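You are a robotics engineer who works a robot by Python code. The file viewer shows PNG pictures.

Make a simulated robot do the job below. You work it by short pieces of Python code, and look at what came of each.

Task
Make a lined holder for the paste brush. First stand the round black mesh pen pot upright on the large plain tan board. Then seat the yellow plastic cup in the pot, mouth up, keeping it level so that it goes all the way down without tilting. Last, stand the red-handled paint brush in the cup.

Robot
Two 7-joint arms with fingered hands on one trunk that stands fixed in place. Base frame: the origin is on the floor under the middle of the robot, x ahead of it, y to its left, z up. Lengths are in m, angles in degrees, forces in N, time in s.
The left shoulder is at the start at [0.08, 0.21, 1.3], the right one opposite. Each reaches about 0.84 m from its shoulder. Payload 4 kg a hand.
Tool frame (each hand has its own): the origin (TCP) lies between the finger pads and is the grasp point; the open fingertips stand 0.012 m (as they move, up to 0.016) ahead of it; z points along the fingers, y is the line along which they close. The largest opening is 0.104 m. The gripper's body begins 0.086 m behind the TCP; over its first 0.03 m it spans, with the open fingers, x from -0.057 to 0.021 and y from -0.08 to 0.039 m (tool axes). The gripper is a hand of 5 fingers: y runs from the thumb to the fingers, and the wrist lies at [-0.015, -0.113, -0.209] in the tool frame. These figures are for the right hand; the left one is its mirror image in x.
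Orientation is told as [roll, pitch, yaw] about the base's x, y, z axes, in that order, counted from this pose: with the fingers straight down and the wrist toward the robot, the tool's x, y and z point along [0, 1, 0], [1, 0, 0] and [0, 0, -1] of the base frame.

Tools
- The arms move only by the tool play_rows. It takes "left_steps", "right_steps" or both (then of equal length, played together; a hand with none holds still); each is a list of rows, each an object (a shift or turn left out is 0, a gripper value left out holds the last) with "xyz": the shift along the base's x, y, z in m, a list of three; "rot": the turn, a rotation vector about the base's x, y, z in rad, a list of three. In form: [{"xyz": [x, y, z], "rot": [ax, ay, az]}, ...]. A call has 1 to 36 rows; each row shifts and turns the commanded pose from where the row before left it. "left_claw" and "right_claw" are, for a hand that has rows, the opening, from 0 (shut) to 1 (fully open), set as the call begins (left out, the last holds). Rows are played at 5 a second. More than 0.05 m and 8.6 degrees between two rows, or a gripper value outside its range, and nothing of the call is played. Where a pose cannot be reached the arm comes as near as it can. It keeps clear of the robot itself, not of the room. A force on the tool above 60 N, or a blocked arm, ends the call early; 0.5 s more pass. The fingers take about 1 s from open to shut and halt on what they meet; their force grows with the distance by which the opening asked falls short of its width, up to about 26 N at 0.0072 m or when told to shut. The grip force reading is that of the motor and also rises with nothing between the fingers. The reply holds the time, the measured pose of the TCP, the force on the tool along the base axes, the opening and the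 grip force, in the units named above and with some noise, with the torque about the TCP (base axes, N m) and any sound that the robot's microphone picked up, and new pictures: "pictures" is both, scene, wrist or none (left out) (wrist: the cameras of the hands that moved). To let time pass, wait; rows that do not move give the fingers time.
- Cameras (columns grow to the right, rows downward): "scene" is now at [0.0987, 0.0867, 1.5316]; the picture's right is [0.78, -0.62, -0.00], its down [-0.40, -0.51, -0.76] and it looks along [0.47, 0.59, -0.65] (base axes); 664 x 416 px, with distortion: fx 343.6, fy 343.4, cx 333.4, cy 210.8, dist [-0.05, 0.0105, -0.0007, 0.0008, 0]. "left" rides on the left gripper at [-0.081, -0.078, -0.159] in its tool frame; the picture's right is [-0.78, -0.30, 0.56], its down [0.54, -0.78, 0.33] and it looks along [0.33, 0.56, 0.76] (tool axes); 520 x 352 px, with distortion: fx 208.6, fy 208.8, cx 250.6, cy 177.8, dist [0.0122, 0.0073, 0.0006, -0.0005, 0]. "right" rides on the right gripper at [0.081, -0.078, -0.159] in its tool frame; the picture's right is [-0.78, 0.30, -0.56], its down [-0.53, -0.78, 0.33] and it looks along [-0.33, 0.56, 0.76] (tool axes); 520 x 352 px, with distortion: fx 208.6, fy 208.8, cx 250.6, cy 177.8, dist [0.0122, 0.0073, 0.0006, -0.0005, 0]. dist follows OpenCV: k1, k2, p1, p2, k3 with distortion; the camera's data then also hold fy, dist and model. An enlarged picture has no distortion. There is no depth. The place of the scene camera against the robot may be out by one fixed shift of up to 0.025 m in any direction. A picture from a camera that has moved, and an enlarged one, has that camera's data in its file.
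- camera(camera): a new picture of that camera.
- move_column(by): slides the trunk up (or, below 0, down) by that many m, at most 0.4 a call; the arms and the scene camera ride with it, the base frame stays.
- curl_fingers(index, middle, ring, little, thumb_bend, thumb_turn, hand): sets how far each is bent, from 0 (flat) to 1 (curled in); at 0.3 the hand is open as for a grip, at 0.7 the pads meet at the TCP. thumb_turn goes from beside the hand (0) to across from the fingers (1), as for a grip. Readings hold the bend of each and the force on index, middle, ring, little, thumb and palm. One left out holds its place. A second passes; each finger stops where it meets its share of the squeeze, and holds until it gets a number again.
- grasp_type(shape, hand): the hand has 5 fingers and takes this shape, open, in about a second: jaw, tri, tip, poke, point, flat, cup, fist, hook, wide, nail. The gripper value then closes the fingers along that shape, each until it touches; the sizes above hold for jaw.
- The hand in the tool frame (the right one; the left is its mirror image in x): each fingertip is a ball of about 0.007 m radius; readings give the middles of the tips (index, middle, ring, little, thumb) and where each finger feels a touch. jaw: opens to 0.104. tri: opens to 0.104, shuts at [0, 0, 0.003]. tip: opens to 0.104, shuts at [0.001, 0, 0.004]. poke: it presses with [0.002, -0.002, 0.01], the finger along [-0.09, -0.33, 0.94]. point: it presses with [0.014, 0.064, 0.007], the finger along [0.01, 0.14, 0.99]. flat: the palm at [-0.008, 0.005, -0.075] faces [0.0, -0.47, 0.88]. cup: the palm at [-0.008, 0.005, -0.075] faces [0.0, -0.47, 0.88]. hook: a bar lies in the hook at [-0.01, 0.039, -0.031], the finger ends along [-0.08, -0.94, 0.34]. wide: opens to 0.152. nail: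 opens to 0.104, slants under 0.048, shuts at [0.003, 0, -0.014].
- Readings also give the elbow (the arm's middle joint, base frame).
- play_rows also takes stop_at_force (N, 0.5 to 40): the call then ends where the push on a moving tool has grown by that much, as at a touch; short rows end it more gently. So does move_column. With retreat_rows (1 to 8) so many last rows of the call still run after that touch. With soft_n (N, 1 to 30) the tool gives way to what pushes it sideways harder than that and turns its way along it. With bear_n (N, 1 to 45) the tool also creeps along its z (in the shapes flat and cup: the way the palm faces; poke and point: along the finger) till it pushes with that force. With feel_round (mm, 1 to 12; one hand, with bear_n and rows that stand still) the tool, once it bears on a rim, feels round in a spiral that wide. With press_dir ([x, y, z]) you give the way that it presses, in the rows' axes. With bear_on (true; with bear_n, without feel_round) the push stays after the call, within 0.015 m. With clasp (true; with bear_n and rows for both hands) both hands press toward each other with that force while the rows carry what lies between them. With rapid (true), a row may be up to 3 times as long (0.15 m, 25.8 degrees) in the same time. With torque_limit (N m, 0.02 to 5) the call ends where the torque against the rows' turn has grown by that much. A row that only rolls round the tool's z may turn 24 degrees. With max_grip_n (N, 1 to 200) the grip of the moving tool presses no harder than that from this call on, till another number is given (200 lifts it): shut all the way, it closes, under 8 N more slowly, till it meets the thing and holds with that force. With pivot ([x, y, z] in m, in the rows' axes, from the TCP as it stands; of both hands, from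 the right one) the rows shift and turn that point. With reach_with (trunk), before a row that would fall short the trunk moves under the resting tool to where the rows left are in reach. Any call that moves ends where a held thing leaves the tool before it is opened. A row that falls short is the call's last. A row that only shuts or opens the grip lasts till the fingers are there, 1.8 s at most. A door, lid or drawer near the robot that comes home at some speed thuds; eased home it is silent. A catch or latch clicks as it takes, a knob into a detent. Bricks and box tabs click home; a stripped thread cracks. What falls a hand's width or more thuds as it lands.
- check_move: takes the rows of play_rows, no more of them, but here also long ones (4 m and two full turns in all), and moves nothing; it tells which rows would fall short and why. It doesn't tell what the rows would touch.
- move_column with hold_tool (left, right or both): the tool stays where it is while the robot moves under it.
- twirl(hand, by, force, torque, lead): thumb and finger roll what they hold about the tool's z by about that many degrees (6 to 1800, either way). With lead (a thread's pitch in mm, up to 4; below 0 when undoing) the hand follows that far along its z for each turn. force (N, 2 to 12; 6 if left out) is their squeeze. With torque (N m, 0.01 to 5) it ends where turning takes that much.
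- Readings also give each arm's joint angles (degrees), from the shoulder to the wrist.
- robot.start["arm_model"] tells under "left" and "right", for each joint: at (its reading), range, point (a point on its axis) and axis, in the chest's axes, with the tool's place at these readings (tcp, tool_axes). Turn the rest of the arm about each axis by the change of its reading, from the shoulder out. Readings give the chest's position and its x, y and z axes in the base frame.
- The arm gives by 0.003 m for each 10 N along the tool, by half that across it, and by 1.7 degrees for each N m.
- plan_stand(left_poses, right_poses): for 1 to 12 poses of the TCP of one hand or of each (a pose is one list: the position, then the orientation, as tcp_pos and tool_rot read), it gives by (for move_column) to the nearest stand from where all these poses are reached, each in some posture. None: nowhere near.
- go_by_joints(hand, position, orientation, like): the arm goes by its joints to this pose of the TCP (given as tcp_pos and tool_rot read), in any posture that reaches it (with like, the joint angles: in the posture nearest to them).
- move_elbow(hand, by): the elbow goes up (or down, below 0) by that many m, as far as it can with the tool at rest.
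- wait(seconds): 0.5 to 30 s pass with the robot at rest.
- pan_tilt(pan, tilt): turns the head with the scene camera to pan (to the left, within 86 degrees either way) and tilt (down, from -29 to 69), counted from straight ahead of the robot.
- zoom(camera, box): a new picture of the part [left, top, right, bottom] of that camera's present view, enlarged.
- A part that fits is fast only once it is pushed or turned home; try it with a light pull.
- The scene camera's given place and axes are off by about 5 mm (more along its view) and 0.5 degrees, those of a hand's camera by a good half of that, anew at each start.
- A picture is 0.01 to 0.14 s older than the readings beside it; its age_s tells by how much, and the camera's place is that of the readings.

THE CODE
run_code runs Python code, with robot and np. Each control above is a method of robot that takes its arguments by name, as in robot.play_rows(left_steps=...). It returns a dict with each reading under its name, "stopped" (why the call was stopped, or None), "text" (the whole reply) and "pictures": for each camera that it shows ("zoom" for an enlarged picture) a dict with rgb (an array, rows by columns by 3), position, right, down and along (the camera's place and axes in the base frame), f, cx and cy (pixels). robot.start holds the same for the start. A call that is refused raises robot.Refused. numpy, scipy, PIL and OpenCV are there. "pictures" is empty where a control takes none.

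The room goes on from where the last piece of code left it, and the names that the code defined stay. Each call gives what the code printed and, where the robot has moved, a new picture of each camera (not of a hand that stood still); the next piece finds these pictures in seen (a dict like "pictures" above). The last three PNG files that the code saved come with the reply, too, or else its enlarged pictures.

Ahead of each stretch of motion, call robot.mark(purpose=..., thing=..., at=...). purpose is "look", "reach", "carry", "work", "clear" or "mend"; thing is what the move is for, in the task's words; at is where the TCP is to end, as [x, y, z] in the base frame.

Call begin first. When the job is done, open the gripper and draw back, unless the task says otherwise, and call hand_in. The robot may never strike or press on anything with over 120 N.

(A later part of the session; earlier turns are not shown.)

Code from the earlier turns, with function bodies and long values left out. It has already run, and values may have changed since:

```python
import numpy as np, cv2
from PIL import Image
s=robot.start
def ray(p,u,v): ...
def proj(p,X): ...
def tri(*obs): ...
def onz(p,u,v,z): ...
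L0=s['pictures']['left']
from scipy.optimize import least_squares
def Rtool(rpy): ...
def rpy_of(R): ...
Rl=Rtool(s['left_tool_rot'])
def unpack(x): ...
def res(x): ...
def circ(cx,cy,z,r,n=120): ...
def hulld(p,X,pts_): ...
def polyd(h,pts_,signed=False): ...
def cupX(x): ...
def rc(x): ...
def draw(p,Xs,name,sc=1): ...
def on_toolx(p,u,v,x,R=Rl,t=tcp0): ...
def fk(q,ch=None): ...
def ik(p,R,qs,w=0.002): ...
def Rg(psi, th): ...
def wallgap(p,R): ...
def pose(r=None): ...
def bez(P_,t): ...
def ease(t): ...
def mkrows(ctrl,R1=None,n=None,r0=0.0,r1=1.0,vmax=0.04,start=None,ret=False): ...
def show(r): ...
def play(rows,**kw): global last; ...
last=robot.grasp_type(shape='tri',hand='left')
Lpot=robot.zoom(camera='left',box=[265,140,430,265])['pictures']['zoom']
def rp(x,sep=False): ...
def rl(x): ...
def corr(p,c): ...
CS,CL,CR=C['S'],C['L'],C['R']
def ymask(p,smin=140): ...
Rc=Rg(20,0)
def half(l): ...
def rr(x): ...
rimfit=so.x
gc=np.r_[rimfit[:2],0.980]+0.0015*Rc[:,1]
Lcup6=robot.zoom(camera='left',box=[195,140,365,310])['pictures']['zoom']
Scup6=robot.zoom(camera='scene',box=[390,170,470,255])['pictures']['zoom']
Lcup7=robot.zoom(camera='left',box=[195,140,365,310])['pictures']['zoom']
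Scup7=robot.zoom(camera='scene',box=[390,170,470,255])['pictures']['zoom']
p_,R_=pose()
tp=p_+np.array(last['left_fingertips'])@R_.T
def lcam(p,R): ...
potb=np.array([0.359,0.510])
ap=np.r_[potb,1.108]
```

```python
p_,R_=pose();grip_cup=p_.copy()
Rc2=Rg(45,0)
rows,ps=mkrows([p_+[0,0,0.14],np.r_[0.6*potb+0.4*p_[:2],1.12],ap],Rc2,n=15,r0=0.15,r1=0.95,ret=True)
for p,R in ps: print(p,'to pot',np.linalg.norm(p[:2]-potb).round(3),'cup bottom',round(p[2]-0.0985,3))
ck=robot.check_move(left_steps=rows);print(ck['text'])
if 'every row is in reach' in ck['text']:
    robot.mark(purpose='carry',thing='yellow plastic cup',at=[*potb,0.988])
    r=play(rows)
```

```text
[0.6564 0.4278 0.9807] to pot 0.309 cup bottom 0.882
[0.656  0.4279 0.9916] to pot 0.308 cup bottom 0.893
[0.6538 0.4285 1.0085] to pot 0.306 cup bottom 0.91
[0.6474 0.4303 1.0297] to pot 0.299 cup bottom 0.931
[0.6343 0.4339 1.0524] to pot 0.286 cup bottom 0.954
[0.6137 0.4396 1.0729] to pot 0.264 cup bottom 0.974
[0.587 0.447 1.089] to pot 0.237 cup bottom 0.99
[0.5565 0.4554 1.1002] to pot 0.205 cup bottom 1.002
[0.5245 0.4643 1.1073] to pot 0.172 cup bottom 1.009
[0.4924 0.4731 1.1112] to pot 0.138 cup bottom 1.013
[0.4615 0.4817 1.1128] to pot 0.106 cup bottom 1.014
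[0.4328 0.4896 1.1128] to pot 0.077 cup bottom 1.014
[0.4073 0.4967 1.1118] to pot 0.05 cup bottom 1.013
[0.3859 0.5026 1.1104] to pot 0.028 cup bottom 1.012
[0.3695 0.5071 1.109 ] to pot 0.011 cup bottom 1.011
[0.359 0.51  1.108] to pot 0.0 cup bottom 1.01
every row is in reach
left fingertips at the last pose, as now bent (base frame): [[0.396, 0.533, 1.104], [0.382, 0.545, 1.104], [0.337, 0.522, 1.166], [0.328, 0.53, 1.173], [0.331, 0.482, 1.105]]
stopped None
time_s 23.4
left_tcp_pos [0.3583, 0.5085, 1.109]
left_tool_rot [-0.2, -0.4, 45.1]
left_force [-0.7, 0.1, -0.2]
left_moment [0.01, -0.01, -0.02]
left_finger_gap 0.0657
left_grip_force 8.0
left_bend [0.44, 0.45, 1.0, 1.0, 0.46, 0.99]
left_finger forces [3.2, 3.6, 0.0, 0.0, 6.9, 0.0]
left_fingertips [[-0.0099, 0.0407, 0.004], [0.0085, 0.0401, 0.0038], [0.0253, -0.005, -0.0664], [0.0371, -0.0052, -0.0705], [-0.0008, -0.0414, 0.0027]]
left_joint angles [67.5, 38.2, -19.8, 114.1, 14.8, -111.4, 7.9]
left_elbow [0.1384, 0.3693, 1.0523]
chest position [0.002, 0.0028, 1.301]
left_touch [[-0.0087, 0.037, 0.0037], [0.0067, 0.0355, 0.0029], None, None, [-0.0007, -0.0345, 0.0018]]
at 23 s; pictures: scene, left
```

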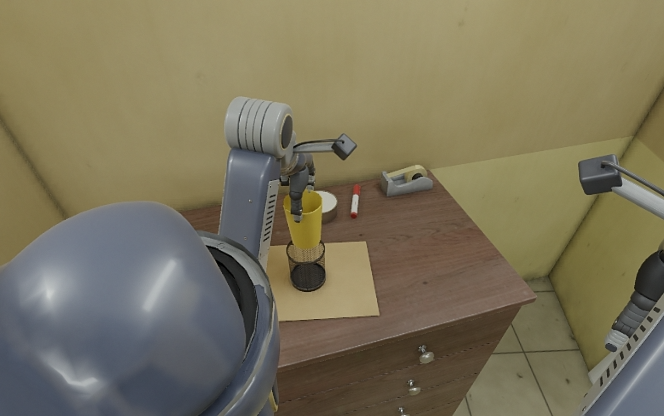

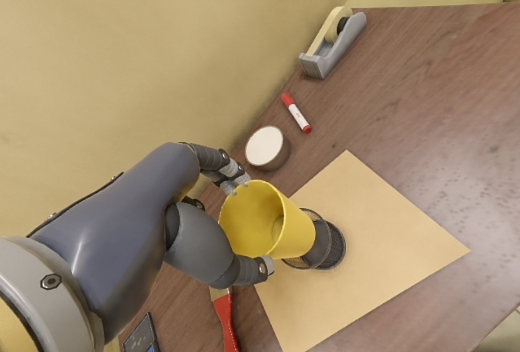

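```python
V8=dict(seen);pose8=pose()
S8=robot.zoom(camera='scene',box=[262,183,352,297])['pictures']['zoom']
L8=robot.zoom(camera='left',box=[210,170,360,280])['pictures']['zoom']
Lb8=robot.zoom(camera='left',box=[110,270,270,352])['pictures']['zoom']
for n_,p in(('c1.png',S8),('c2.png',L8),('c3.png',Lb8)):
    Image.fromarray(p['rgb']).resize((p['rgb'].shape[1]*2,p['rgb'].shape[0]*2),Image.BICUBIC).save(n_)
```

```text
at 23 s; pictures: c1.png, c2.png, c3.png
```

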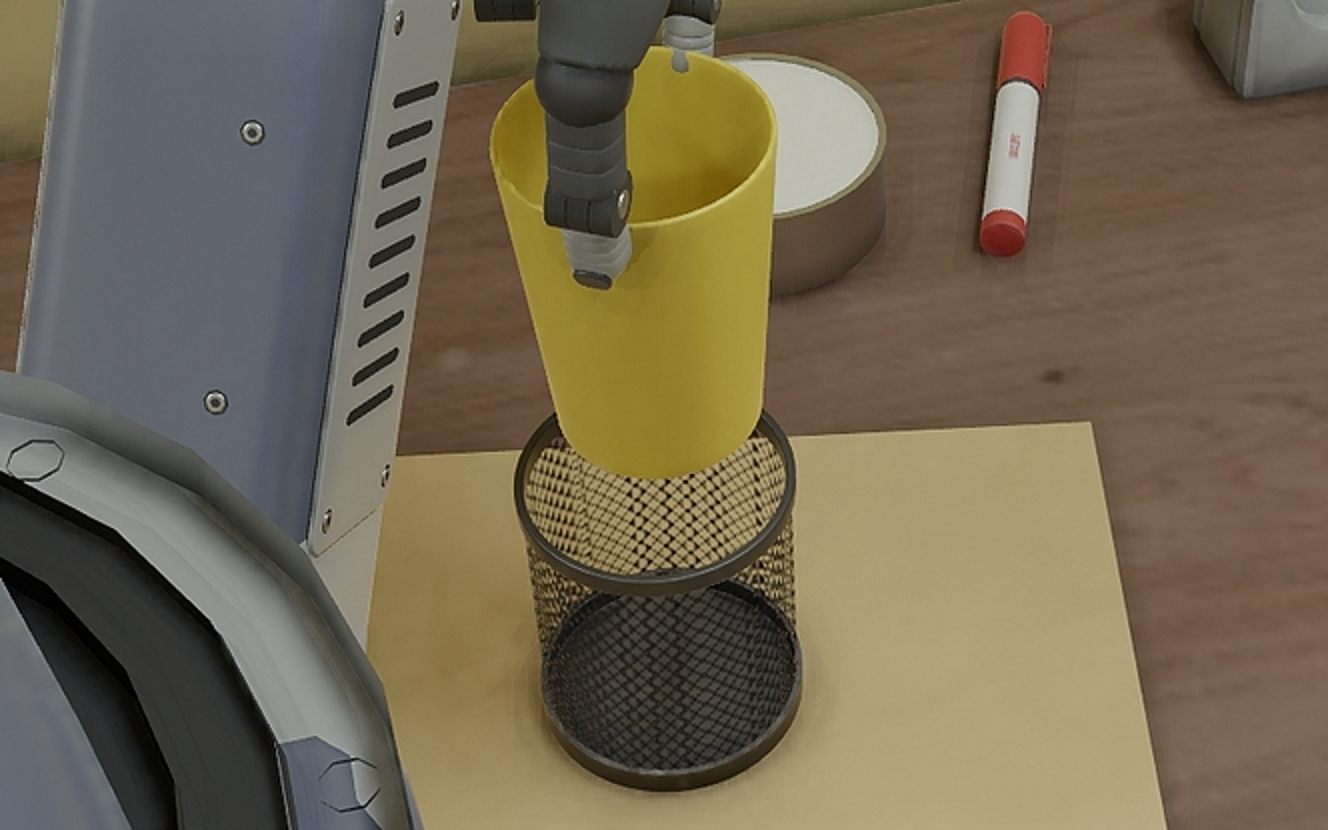

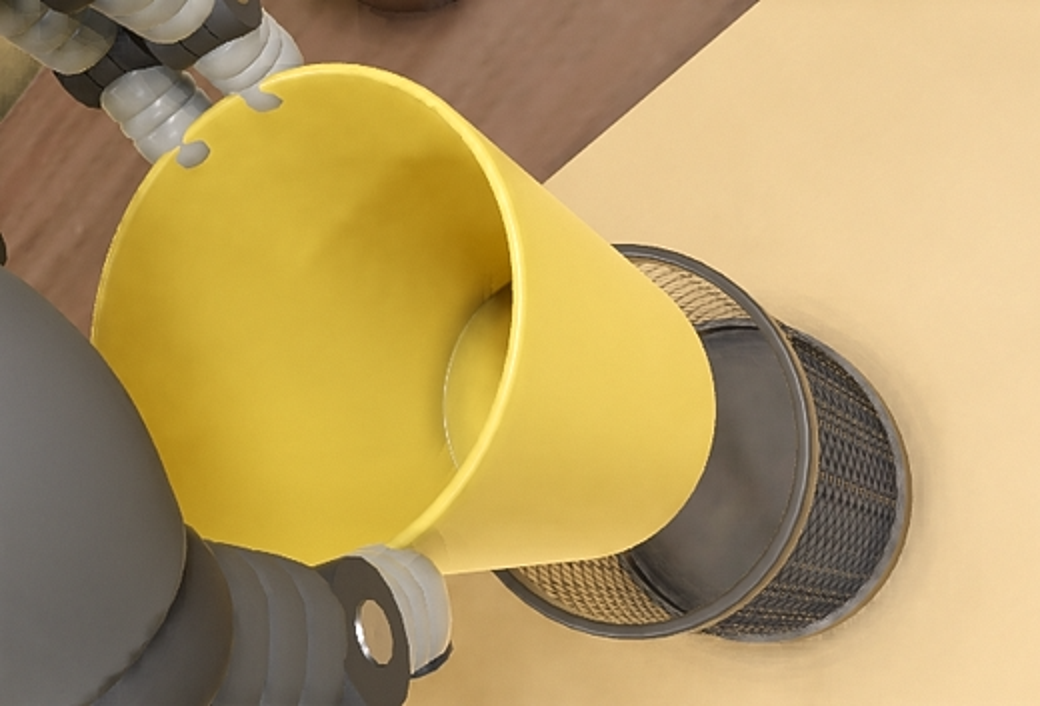

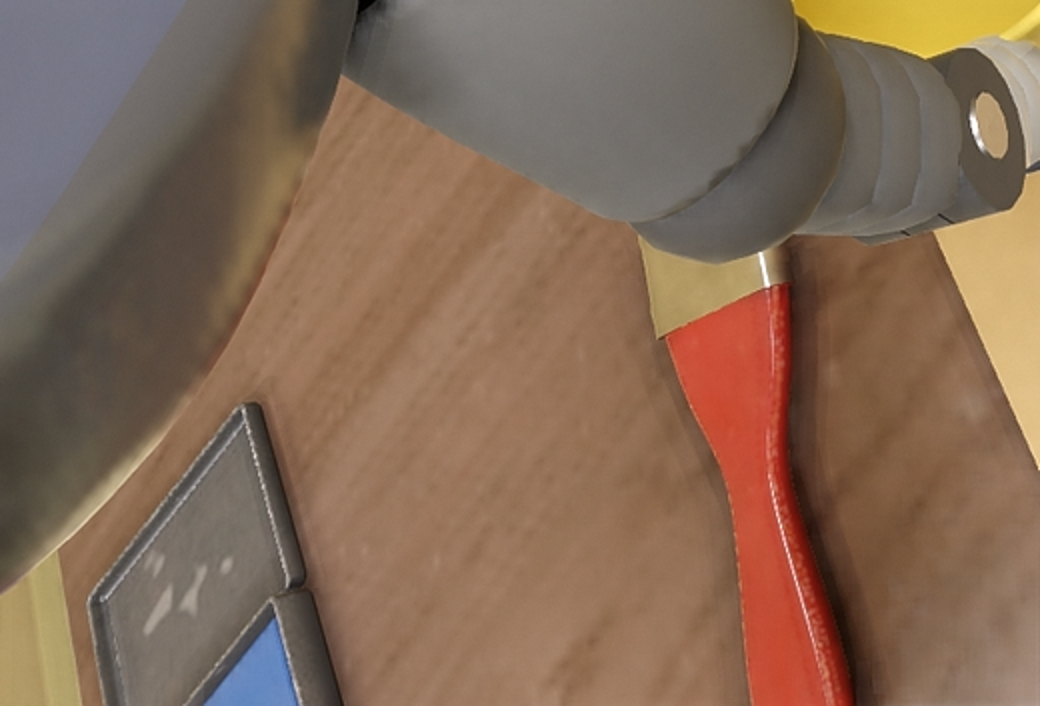

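```python
Ps=corr(S8,CS);Pl=corr(L8,CL)
def circ3(c,a,r,n=120):
    a=a/np.linalg.norm(a);e1=np.cross([0,1,0],a);e1/=np.linalg.norm(e1);e2=np.cross(a,e1)
    t=np.linspace(0,2*np.pi,n,endpoint=False);return c+r*(np.outer(np.cos(t),e1)+np.outer(np.sin(t),e2))
rimS=half([(490,148),(500,112),(530,82),(730,63),(765,92),(778,132),(760,175),(715,210),(660,228),(520,203)])
silS=half([(510,240),(535,340),(560,432),(590,462),(650,479),(705,469),(748,438),(763,400),(770,280)])
rimL=half([(92,330),(105,255),(135,193),(335,63),(400,78),(465,118),(505,185),(524,270),(520,360),(495,440),(455,500)])
silL=half([(560,197),(640,272),(695,330),(716,405),(700,480),(665,527),(610,555),(500,570)])
def cupM(x):
    c_=x[:3];a=np.array([x[3],x[4],1]);a/=np.linalg.norm(a)
    T=circ3(c_,a,0.0368);return T,np.r_[T,circ3(c_-0.094*a,a,0.0293),circ3(c_-0.098*a,a,0.028),circ3(c_-0.0995*a,a,0.026)]
def f(x):
    T,A=cupM(x)
    return np.r_[polyd(proj(Ps,T),rimS),polyd(proj(Pl,T),rimL),hulld(Ps,A,silS),hulld(Pl,A,silL)]
so=least_squares(f,[0.358,0.509,1.11,0.001,0.001],x_scale=0.01);cx_=so.x;print('cup',cx_,np.round(so.fun,1))
print('cup bottom',cx_[:2]-0.1*cx_[3:5])
ptS=half([(514,485),(525,448),(553,413),(768,410),(790,445),(796,475)])
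ptSi=half([(524,487),(540,527),(585,560),(650,574),(710,563),(762,527),(787,475)])
pbS=half([(542,700),(565,752),(615,783),(670,791),(730,778),(780,742),(802,685)])
ptL=half([(620,244),(680,252),(735,283),(498,575),(545,614),(620,638)])
ptLi=half([(680,267),(740,305),(783,365),(799,440),(785,515),(745,578),(690,613),(630,623),(560,606)])
pbL=half([(911,490),(900,560),(865,607),(810,636),(897,420)])
def g(x):
    T=circ(x[0],x[1],x[2]-0.001,x[3]);Ti=circ(x[0],x[1],x[2],x[4]);B=circ(x[0],x[1],x[5],x[3])
    return np.r_[polyd(proj(Ps,T),ptS),polyd(proj(Ps,Ti),ptSi),polyd(proj(Ps,B),pbS),polyd(proj(Pl,T),ptL),polyd(proj(Pl,Ti),ptLi),polyd(proj(Pl,B),pbL)]
so=least_squares(g,[0.359,0.51,0.982,0.041,0.038,0.886],x_scale=0.01);px=so.x;print('pot',px,np.round(so.fun,1))
XX=[cupM(cx_)[1][::2],circ(px[0],px[1],px[2],px[3],60),circ(px[0],px[1],px[5],px[3],60)]
draw(Ps,XX,'c1.png',2);draw(Pl,XX,'c2.png',2)
```

```text
cup [ 0.36    0.5083  1.1108 -0.0087  0.0055] [ 0.6  0.9  0.3  0.7 -0.4 -1.3 -1.5 -0.7 -0.1  1.  -0.7  0.8  0.1  0.6
 -0.5  1.7  0.2 -0.7 -0.1  0.6 -0.5 -1.4 -1.6 -1.9 -0.5  0.   0.3  0.4
  1.2  1.2 -2.1  0.3 -1.3 -2.4 -2.  -1.3  1.3  1.1]
cup bottom [0.3609 0.5078]
pot [0.3587 0.5095 0.9847 0.0406 0.038  0.8887] [ 1.4  0.9  1.2  0.  -1.7 -1.7  0.9 -0.1 -1.  -0.5 -0.6 -1.9 -1.4  2.
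  1.4  0.2 -0.5 -0.8 -1.  -1.8 -0.3  0.5  0.2 -1.4 -1.2 -0.7 -0.5  0.3
  1.5  1.5  1.1  1.3  0.3 -1.  -1.9 -0.   1.4  0.9 -0.2  1.5]
at 23 s; pictures: c1.png, c2.png
```

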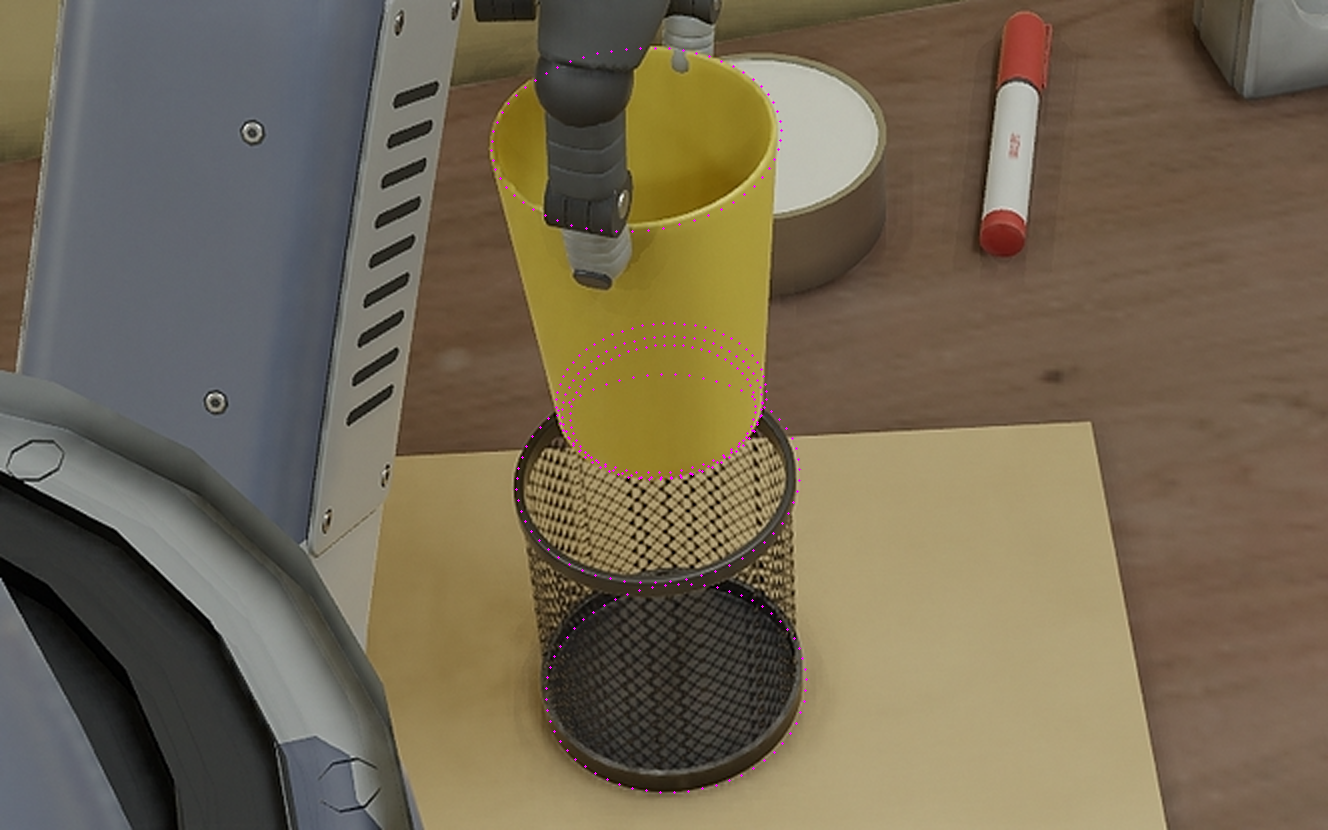

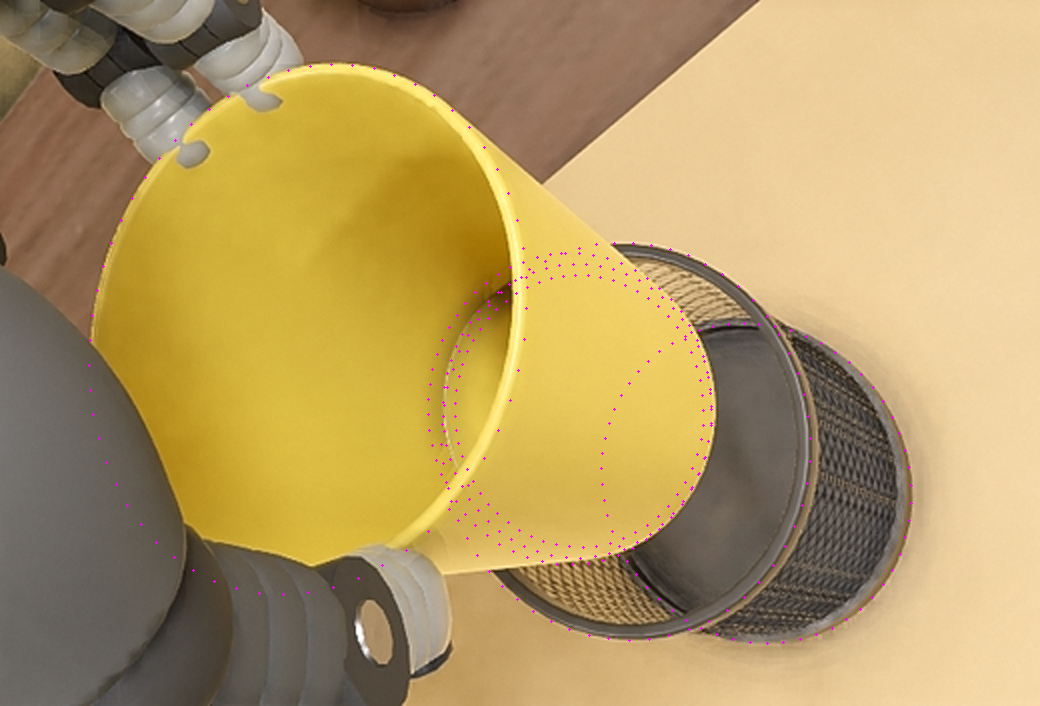

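```python
p_,R_=pose()
t1=np.r_[p_[:2]+px[:2]-cx_[:2],1.014]
robot.mark(purpose='carry',thing='yellow plastic cup',at=[*t1[:2],0.994])
r=play(mkrows([np.r_[t1[:2],1.09],t1],Rc2,n=8))
print(t1)
S9=robot.zoom(camera='scene',box=[262,210,352,297])['pictures']['zoom']
L9=robot.zoom(camera='left',box=[210,170,360,290])['pictures']['zoom']
Lb9=seen['left'] if False else robot.camera(camera='left')['pictures']['left']
for n_,p in(('c1.png',S9),('c2.png',L9)):
    Image.fromarray(p['rgb']).resize((p['rgb'].shape[1]*2,p['rgb'].shape[0]*2),Image.BICUBIC).save(n_)
```

```text
stopped None
time_s 25.4
left_tcp_pos [0.3587, 0.512, 1.0123]
left_tool_rot [0.3, 0.0, 45.2]
left_force [-0.4, 0.0, -0.7]
left_moment [-0.01, 0.03, -0.02]
left_finger_gap 0.0655
left_grip_force 8.1
left_bend [0.44, 0.45, 1.0, 1.0, 0.46, 0.99]
left_finger forces [3.3, 3.6, 0.0, 0.0, 6.8, 0.1]
left_fingertips [[-0.0099, 0.0407, 0.004], [0.0085, 0.0401, 0.0038], [0.0253, -0.005, -0.0664], [0.0371, -0.0052, -0.0705], [-0.0008, -0.0414, 0.0027]]
left_joint angles [71.3, 21.5, -24.1, 111.4, 8.8, -93.6, 2.7]
left_elbow [0.1017, 0.3031, 1.016]
chest position [0.0026, 0.0022, 1.2991]
left_touch [[-0.0079, 0.0352, 0.0039], [0.007, 0.0358, 0.0028], None, None, [-0.0008, -0.0351, 0.0021]]
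[0.357  0.5097 1.014 ]
at 25 s; pictures: scene, left, c1.png, c2.png
```

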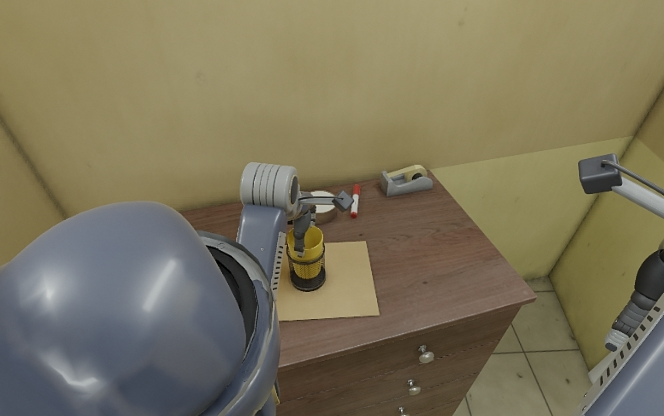

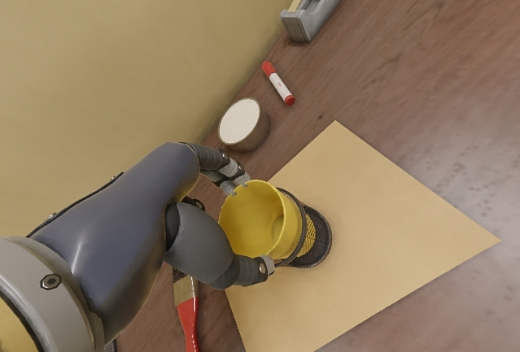

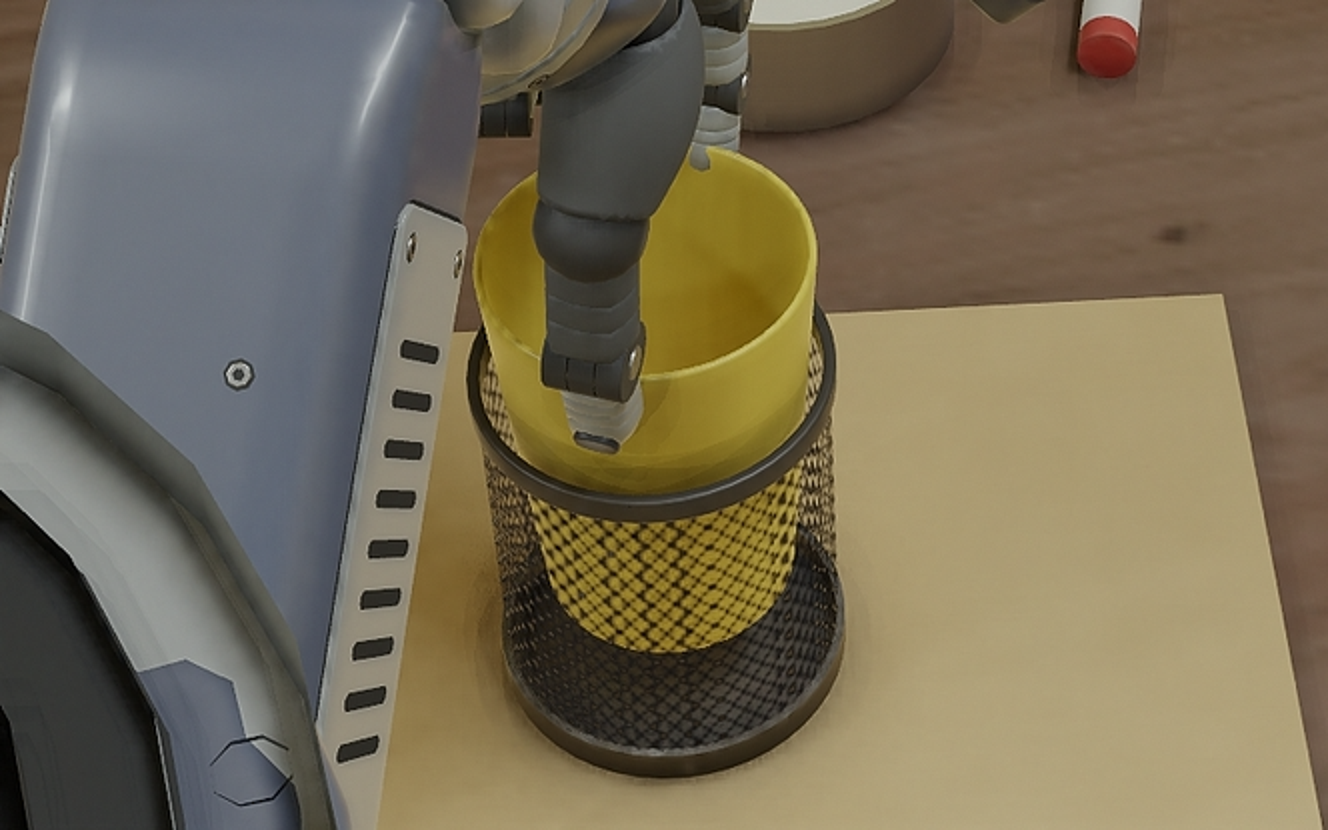

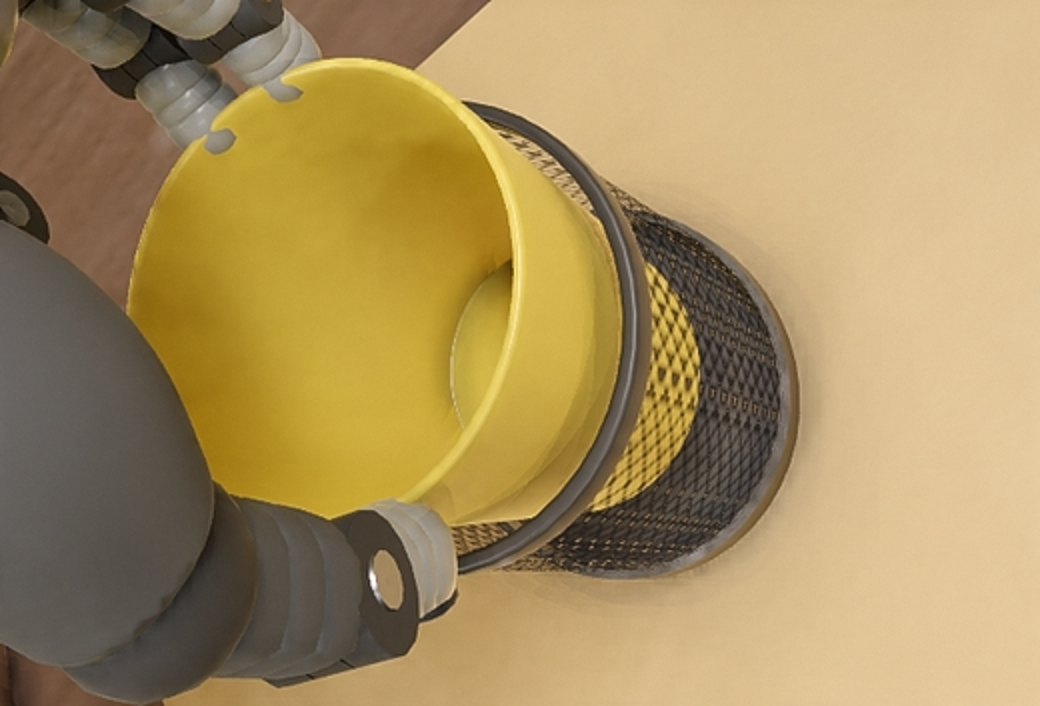

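```python
V9=dict(seen);pose9=pose()
Ps=corr(S9,CS);Pl=corr(L9,CL)
rimS=half([(473,262),(488,218),(530,178),(745,155),(795,193),(818,250),(803,305),(760,347),(700,372),(655,380),(505,338)])
silS=half([(497,380),(515,440),(812,330),(807,400),(560,605),(600,640),(660,653),(730,642),(778,603)])
rimL=half([(127,300),(140,235),(168,175),(345,57),(410,72),(465,110),(503,172),(522,250),(518,330),(497,400),(455,465)])
silL=half([(530,163),(580,207),(690,320),(699,370),(685,430),(645,485),(500,522)])
so=least_squares(f,[0.358,0.509,1.015,0.001,0.001],x_scale=0.01);cx_=so.x;print('cup',cx_,np.round(so.fun,1))
ptS=half([(467,375),(478,335),(822,310),(835,355)])
ptSi=half([(480,375),(492,420),(540,468),(600,490),(660,494),(730,477),(790,433),(820,380)])
pbS=half([(503,650),(525,715),(580,760),(660,777),(740,766),(810,718),(845,630)])
ptL=half([(475,101),(530,120),(580,158)])
ptLi=half([(500,128),(560,167),(603,230),(622,310),(612,390),(580,465),(530,520),(475,552)])
pbL=half([(799,395),(790,465),(755,527),(700,565),(785,330)])
so=least_squares(g,[0.359,0.51,0.982,0.041,0.038,0.886],x_scale=0.01);px=so.x;print('pot',px,np.round(so.fun,1))
print('offset',px[:2]-cx_[:2])
Lb9=robot.zoom(camera='left',box=[120,255,250,352])['pictures']['zoom']
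```

```text
cup [0.3591 0.5099 1.0163 0.0019 0.0129] [ 1.2  1.9  1.1  1.5 -0.  -0.9 -0.6 -0.8 -1.8 -1.9 -0.5 -0.8 -0.1 -0.2
  1.1  0.1  0.8  0.3  0.9  1.5  2.2  1.6 -1.3 -0.1  1.5  1.6 -2.  -1.
  0.6 -0.4  0.3 -0.6  0.2 -1.6 -1.2  0.9  1.5  1.6]
pot [0.3581 0.5092 0.985  0.041  0.038  0.89  ] [ 0.1 -0.2 -1.8 -2.9  0.1 -0.4 -0.7 -0.8 -0.5 -0.8 -2.6 -2.5  1.   0.7
  0.5 -0.7  0.1 -1.4 -2.1  0.7  1.   1.6 -0.7  0.5  1.6  2.2  1.1  0.9
  0.1 -0.3  0.8  0.9  0.6 -1.4  0.9]
offset [-0.001  -0.0006]
at 25 s; pictures: 059_zoom.png
```

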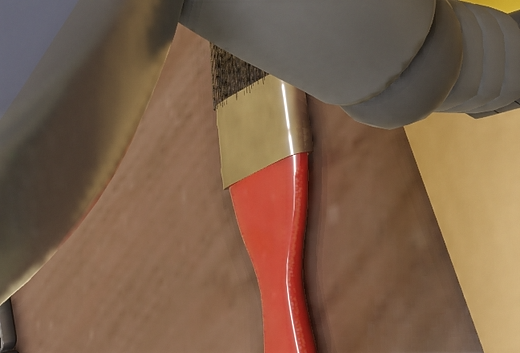

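```python
r=play([{'xyz':[-0.001,-0.001,-0.005]},{'xyz':[0,0,-0.005]},{'xyz':[0,0,-0.004]}]+[{'xyz':[0,0,-0.002]}]*7,stop_at_force=2.5)
S10=robot.zoom(camera='scene',box=[262,210,352,297])['pictures']['zoom']
L10=robot.zoom(camera='left',box=[210,170,360,290])['pictures']['zoom']
```

```text
stopped stopped in row 8 (left hand): the force on the tool changed by as much as was asked; the commanded pose now lies on the row's line, as far along as the tool got
time_s 27.4
left_tcp_pos [0.3585, 0.5107, 0.9963]
left_tool_rot [0.3, 0.0, 45.2]
left_force [-0.9, 0.6, 0.6]
left_moment [-0.03, -0.03, -0.01]
left_finger_gap 0.0654
left_grip_force 8.1
left_bend [0.44, 0.45, 1.0, 1.0, 0.46, 0.99]
left_finger forces [3.1, 3.6, 0.0, 0.1, 7.1, 0.0]
left_fingertips [[-0.0099, 0.0407, 0.004], [0.0085, 0.0401, 0.0038], [0.0253, -0.005, -0.0664], [0.0371, -0.0052, -0.0705], [-0.0008, -0.0414, 0.0027]]
left_joint angles [71.4, 18.3, -24.0, 110.6, 7.7, -90.0, 1.6]
left_elbow [0.099, 0.2853, 1.0064]
chest position [0.0026, 0.0022, 1.2991]
left_touch [[-0.0083, 0.0364, 0.0038], [0.0069, 0.035, 0.0033], None, None, [-0.0014, -0.0343, 0.002]]
at 27 s; pictures: scene, left, 061_zoom.png, 062_zoom.png
```

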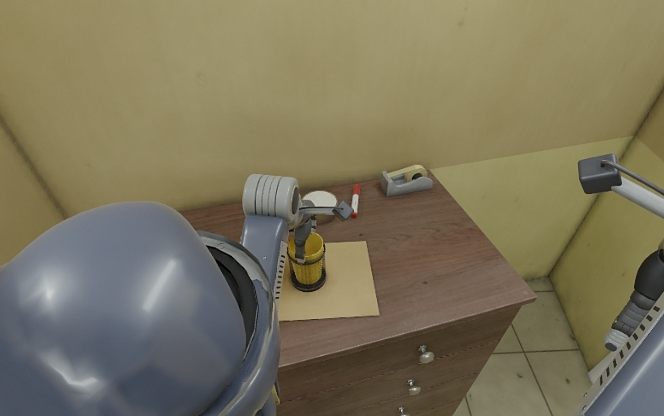

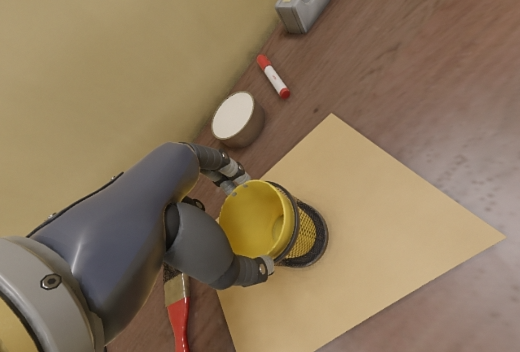

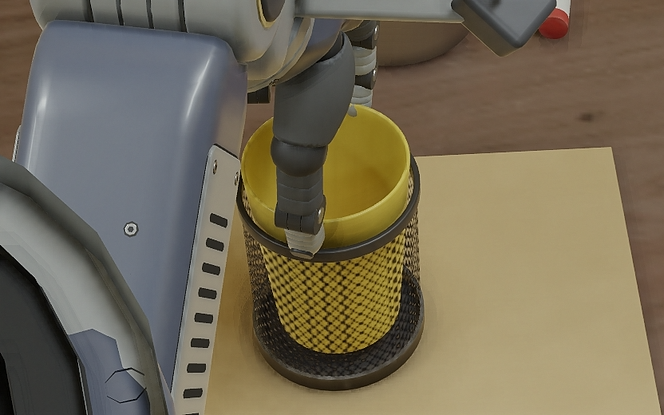

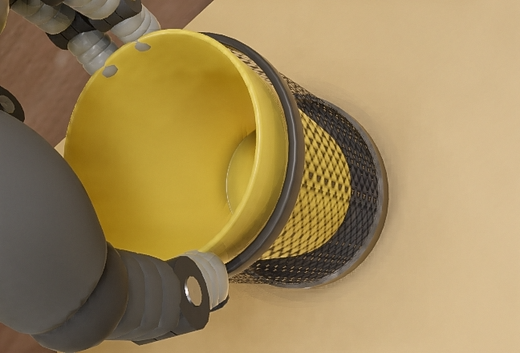

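```python
V10=dict(seen);pose10=pose()
robot.mark(purpose='clear',thing='yellow plastic cup',at=pose()[0].tolist())
r=play([{'xyz':[0,0,0.0005]},{},{}],left_claw=0.85)
print([l for l in r['text'].split('\n') if 'sound' in l or 'heard' in l])
S11=robot.zoom(camera='scene',box=[262,210,352,297])['pictures']['zoom']
L11=robot.zoom(camera='left',box=[210,170,360,290])['pictures']['zoom']
for n_,p in(('c1.png',S11),('c2.png',L11)):
    Image.fromarray(p['rgb']).resize((p['rgb'].shape[1]*2,p['rgb'].shape[0]*2),Image.BICUBIC).save(n_)
```

```text
stopped None
time_s 29.0
left_tcp_pos [0.3566, 0.5105, 0.9945]
left_tool_rot [0.3, 0.0, 45.2]
left_force [0.1, 0.0, -1.1]
left_moment [0.0, -0.02, 0.0]
left_finger_gap 0.0864
left_grip_force 0.1
left_bend [0.36, 0.36, 0.95, 0.96, 0.37, 0.98]
left_finger forces [0.1, 0.0, 0.0, 0.0, 0.1, 0.0]
left_fingertips [[-0.0088, 0.0508, 0.0038], [0.0087, 0.0507, 0.0036], [0.025, -0.007, -0.0562], [0.0356, -0.0076, -0.062], [0.0, -0.0518, 0.0028]]
left_joint angles [71.5, 18.2, -24.1, 110.7, 7.6, -90.0, 1.6]
left_elbow [0.097, 0.2864, 1.0088]
chest position [0.0025, 0.002, 1.2991]
[]
at 29 s; pictures: scene, left, c1.png, c2.png
```

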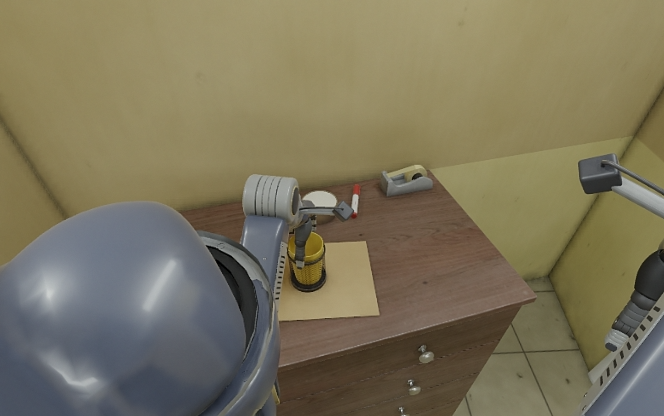

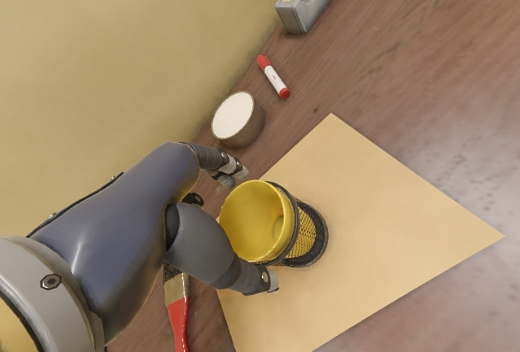

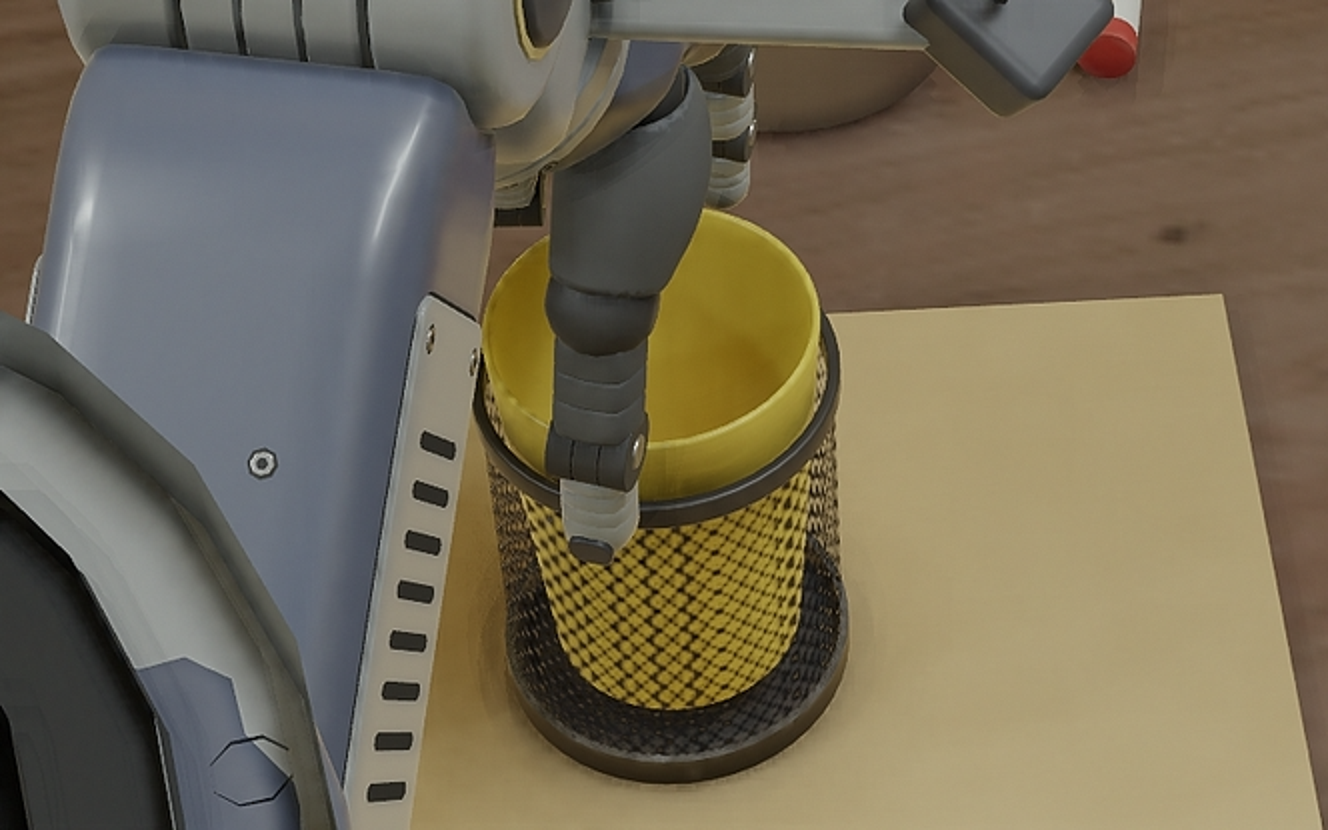

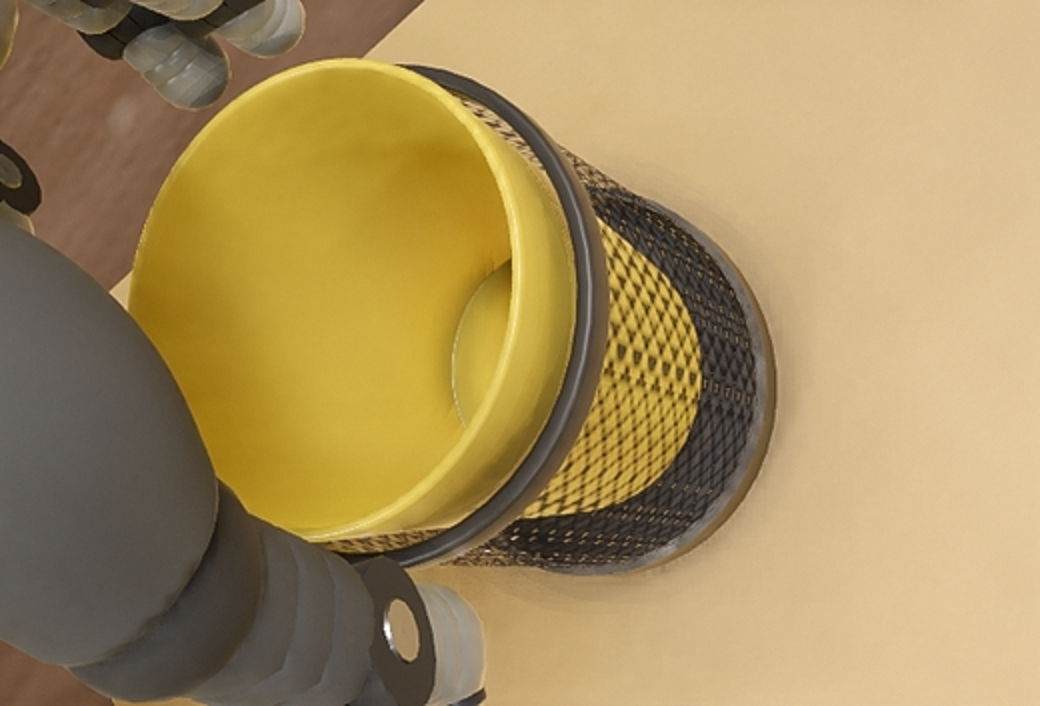

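```python
V11=dict(seen);pose11=pose()
Ps=corr(S11,CS);Pl=corr(L11,CL)
rimS=half([(481,335),(495,290),(540,243),(715,208),(765,226),(805,268),(821,320),(805,372),(765,413),(705,440),(660,448),(505,398)])
silS=half([(525,505),(545,600),(572,668),(615,702),(670,710),(735,697),(785,655),(803,600),(810,500)])
rimL=half([(129,295),(143,232),(175,165),(230,103),(290,68),(345,57),(410,73),(465,112),(503,172),(522,250),(518,330),(497,400),(455,465),(395,517),(320,540)])
silL=half([(620,238),(680,303),(701,375),(688,432),(645,487),(590,512),(540,518)])
so=least_squares(f,[0.358,0.509,1.0,0.001,0.001],x_scale=0.01);cx_=so.x;print('cup',cx_,np.round(so.fun,1))
ptS=half([(826,318),(840,365),(473,390)])
ptSi=half([(490,415),(520,460),(555,482),(660,502),(730,486),(790,442),(824,385)])
pbS=half([(506,655),(528,720),(583,765),(663,782),(743,771),(813,722),(849,635)])
ptL=half([(410,64),(470,78),(525,115)])
ptLi=half([(450,90),(510,132),(555,195),(576,290),(565,375),(530,452),(475,510),(410,545)])
pbL=half([(776,385),(765,460),(730,522),(675,560),(762,315)])
so=least_squares(g,[0.359,0.51,0.982,0.041,0.038,0.886],x_scale=0.01);px=so.x;print('pot',px,np.round(so.fun,1))
print('offset',px[:2]-cx_[:2],'rim over pot',cx_[2]-px[2])
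# the empty pot's floor, from the earlier close view
Pq=corr(Lpot,CL)
Image.fromarray(np.clip((Lpot['rgb']/255.)**0.6*255,0,255).astype(np.uint8)).resize((1560,1059),Image.BICUBIC).save('c1.png')
Image.fromarray(np.clip((L8['rgb']/255.)**0.7*255,0,255).astype(np.uint8)).crop((230,100,480,340)).resize((1250,1200),Image.BICUBIC).save('c2.png')
```

```text
cup [ 0.3578  0.5083  0.9979 -0.0038  0.0146] [ 0.6  0.4  0.5  2.3  2.7  0.  -0.3 -0.5 -0.5 -1.2 -1.6 -0.5 -1.1 -0.8
 -0.4 -0.1  0.4  0.8 -0.7 -0.1  0.2  0.7  1.2  1.9  1.2  0.8 -1.5  0.7
 -2.1 -2.1 -1.6  0.4  0.3  0.5  0.9  0.4  0.7  1.1 -1.  -0.3  0.5  0.8
  0.7]
pot [0.3577 0.5076 0.984  0.0409 0.0377 0.8898] [-1.2 -1.6 -1.3 -0.   0.3 -0.3 -0.1 -0.3 -2.6 -1.5  0.9  0.6  0.3 -0.8
  0.1 -1.5 -1.2  0.8  0.7  0.4  0.8 -0.5  0.8  1.2  1.1  0.9 -0.4 -0.9
  0.4  1.   1.6 -0.6  0.2]
offset [-0.0001 -0.0007] rim over pot 0.013916897892843116
at 29 s; pictures: c1.png, c2.png
```

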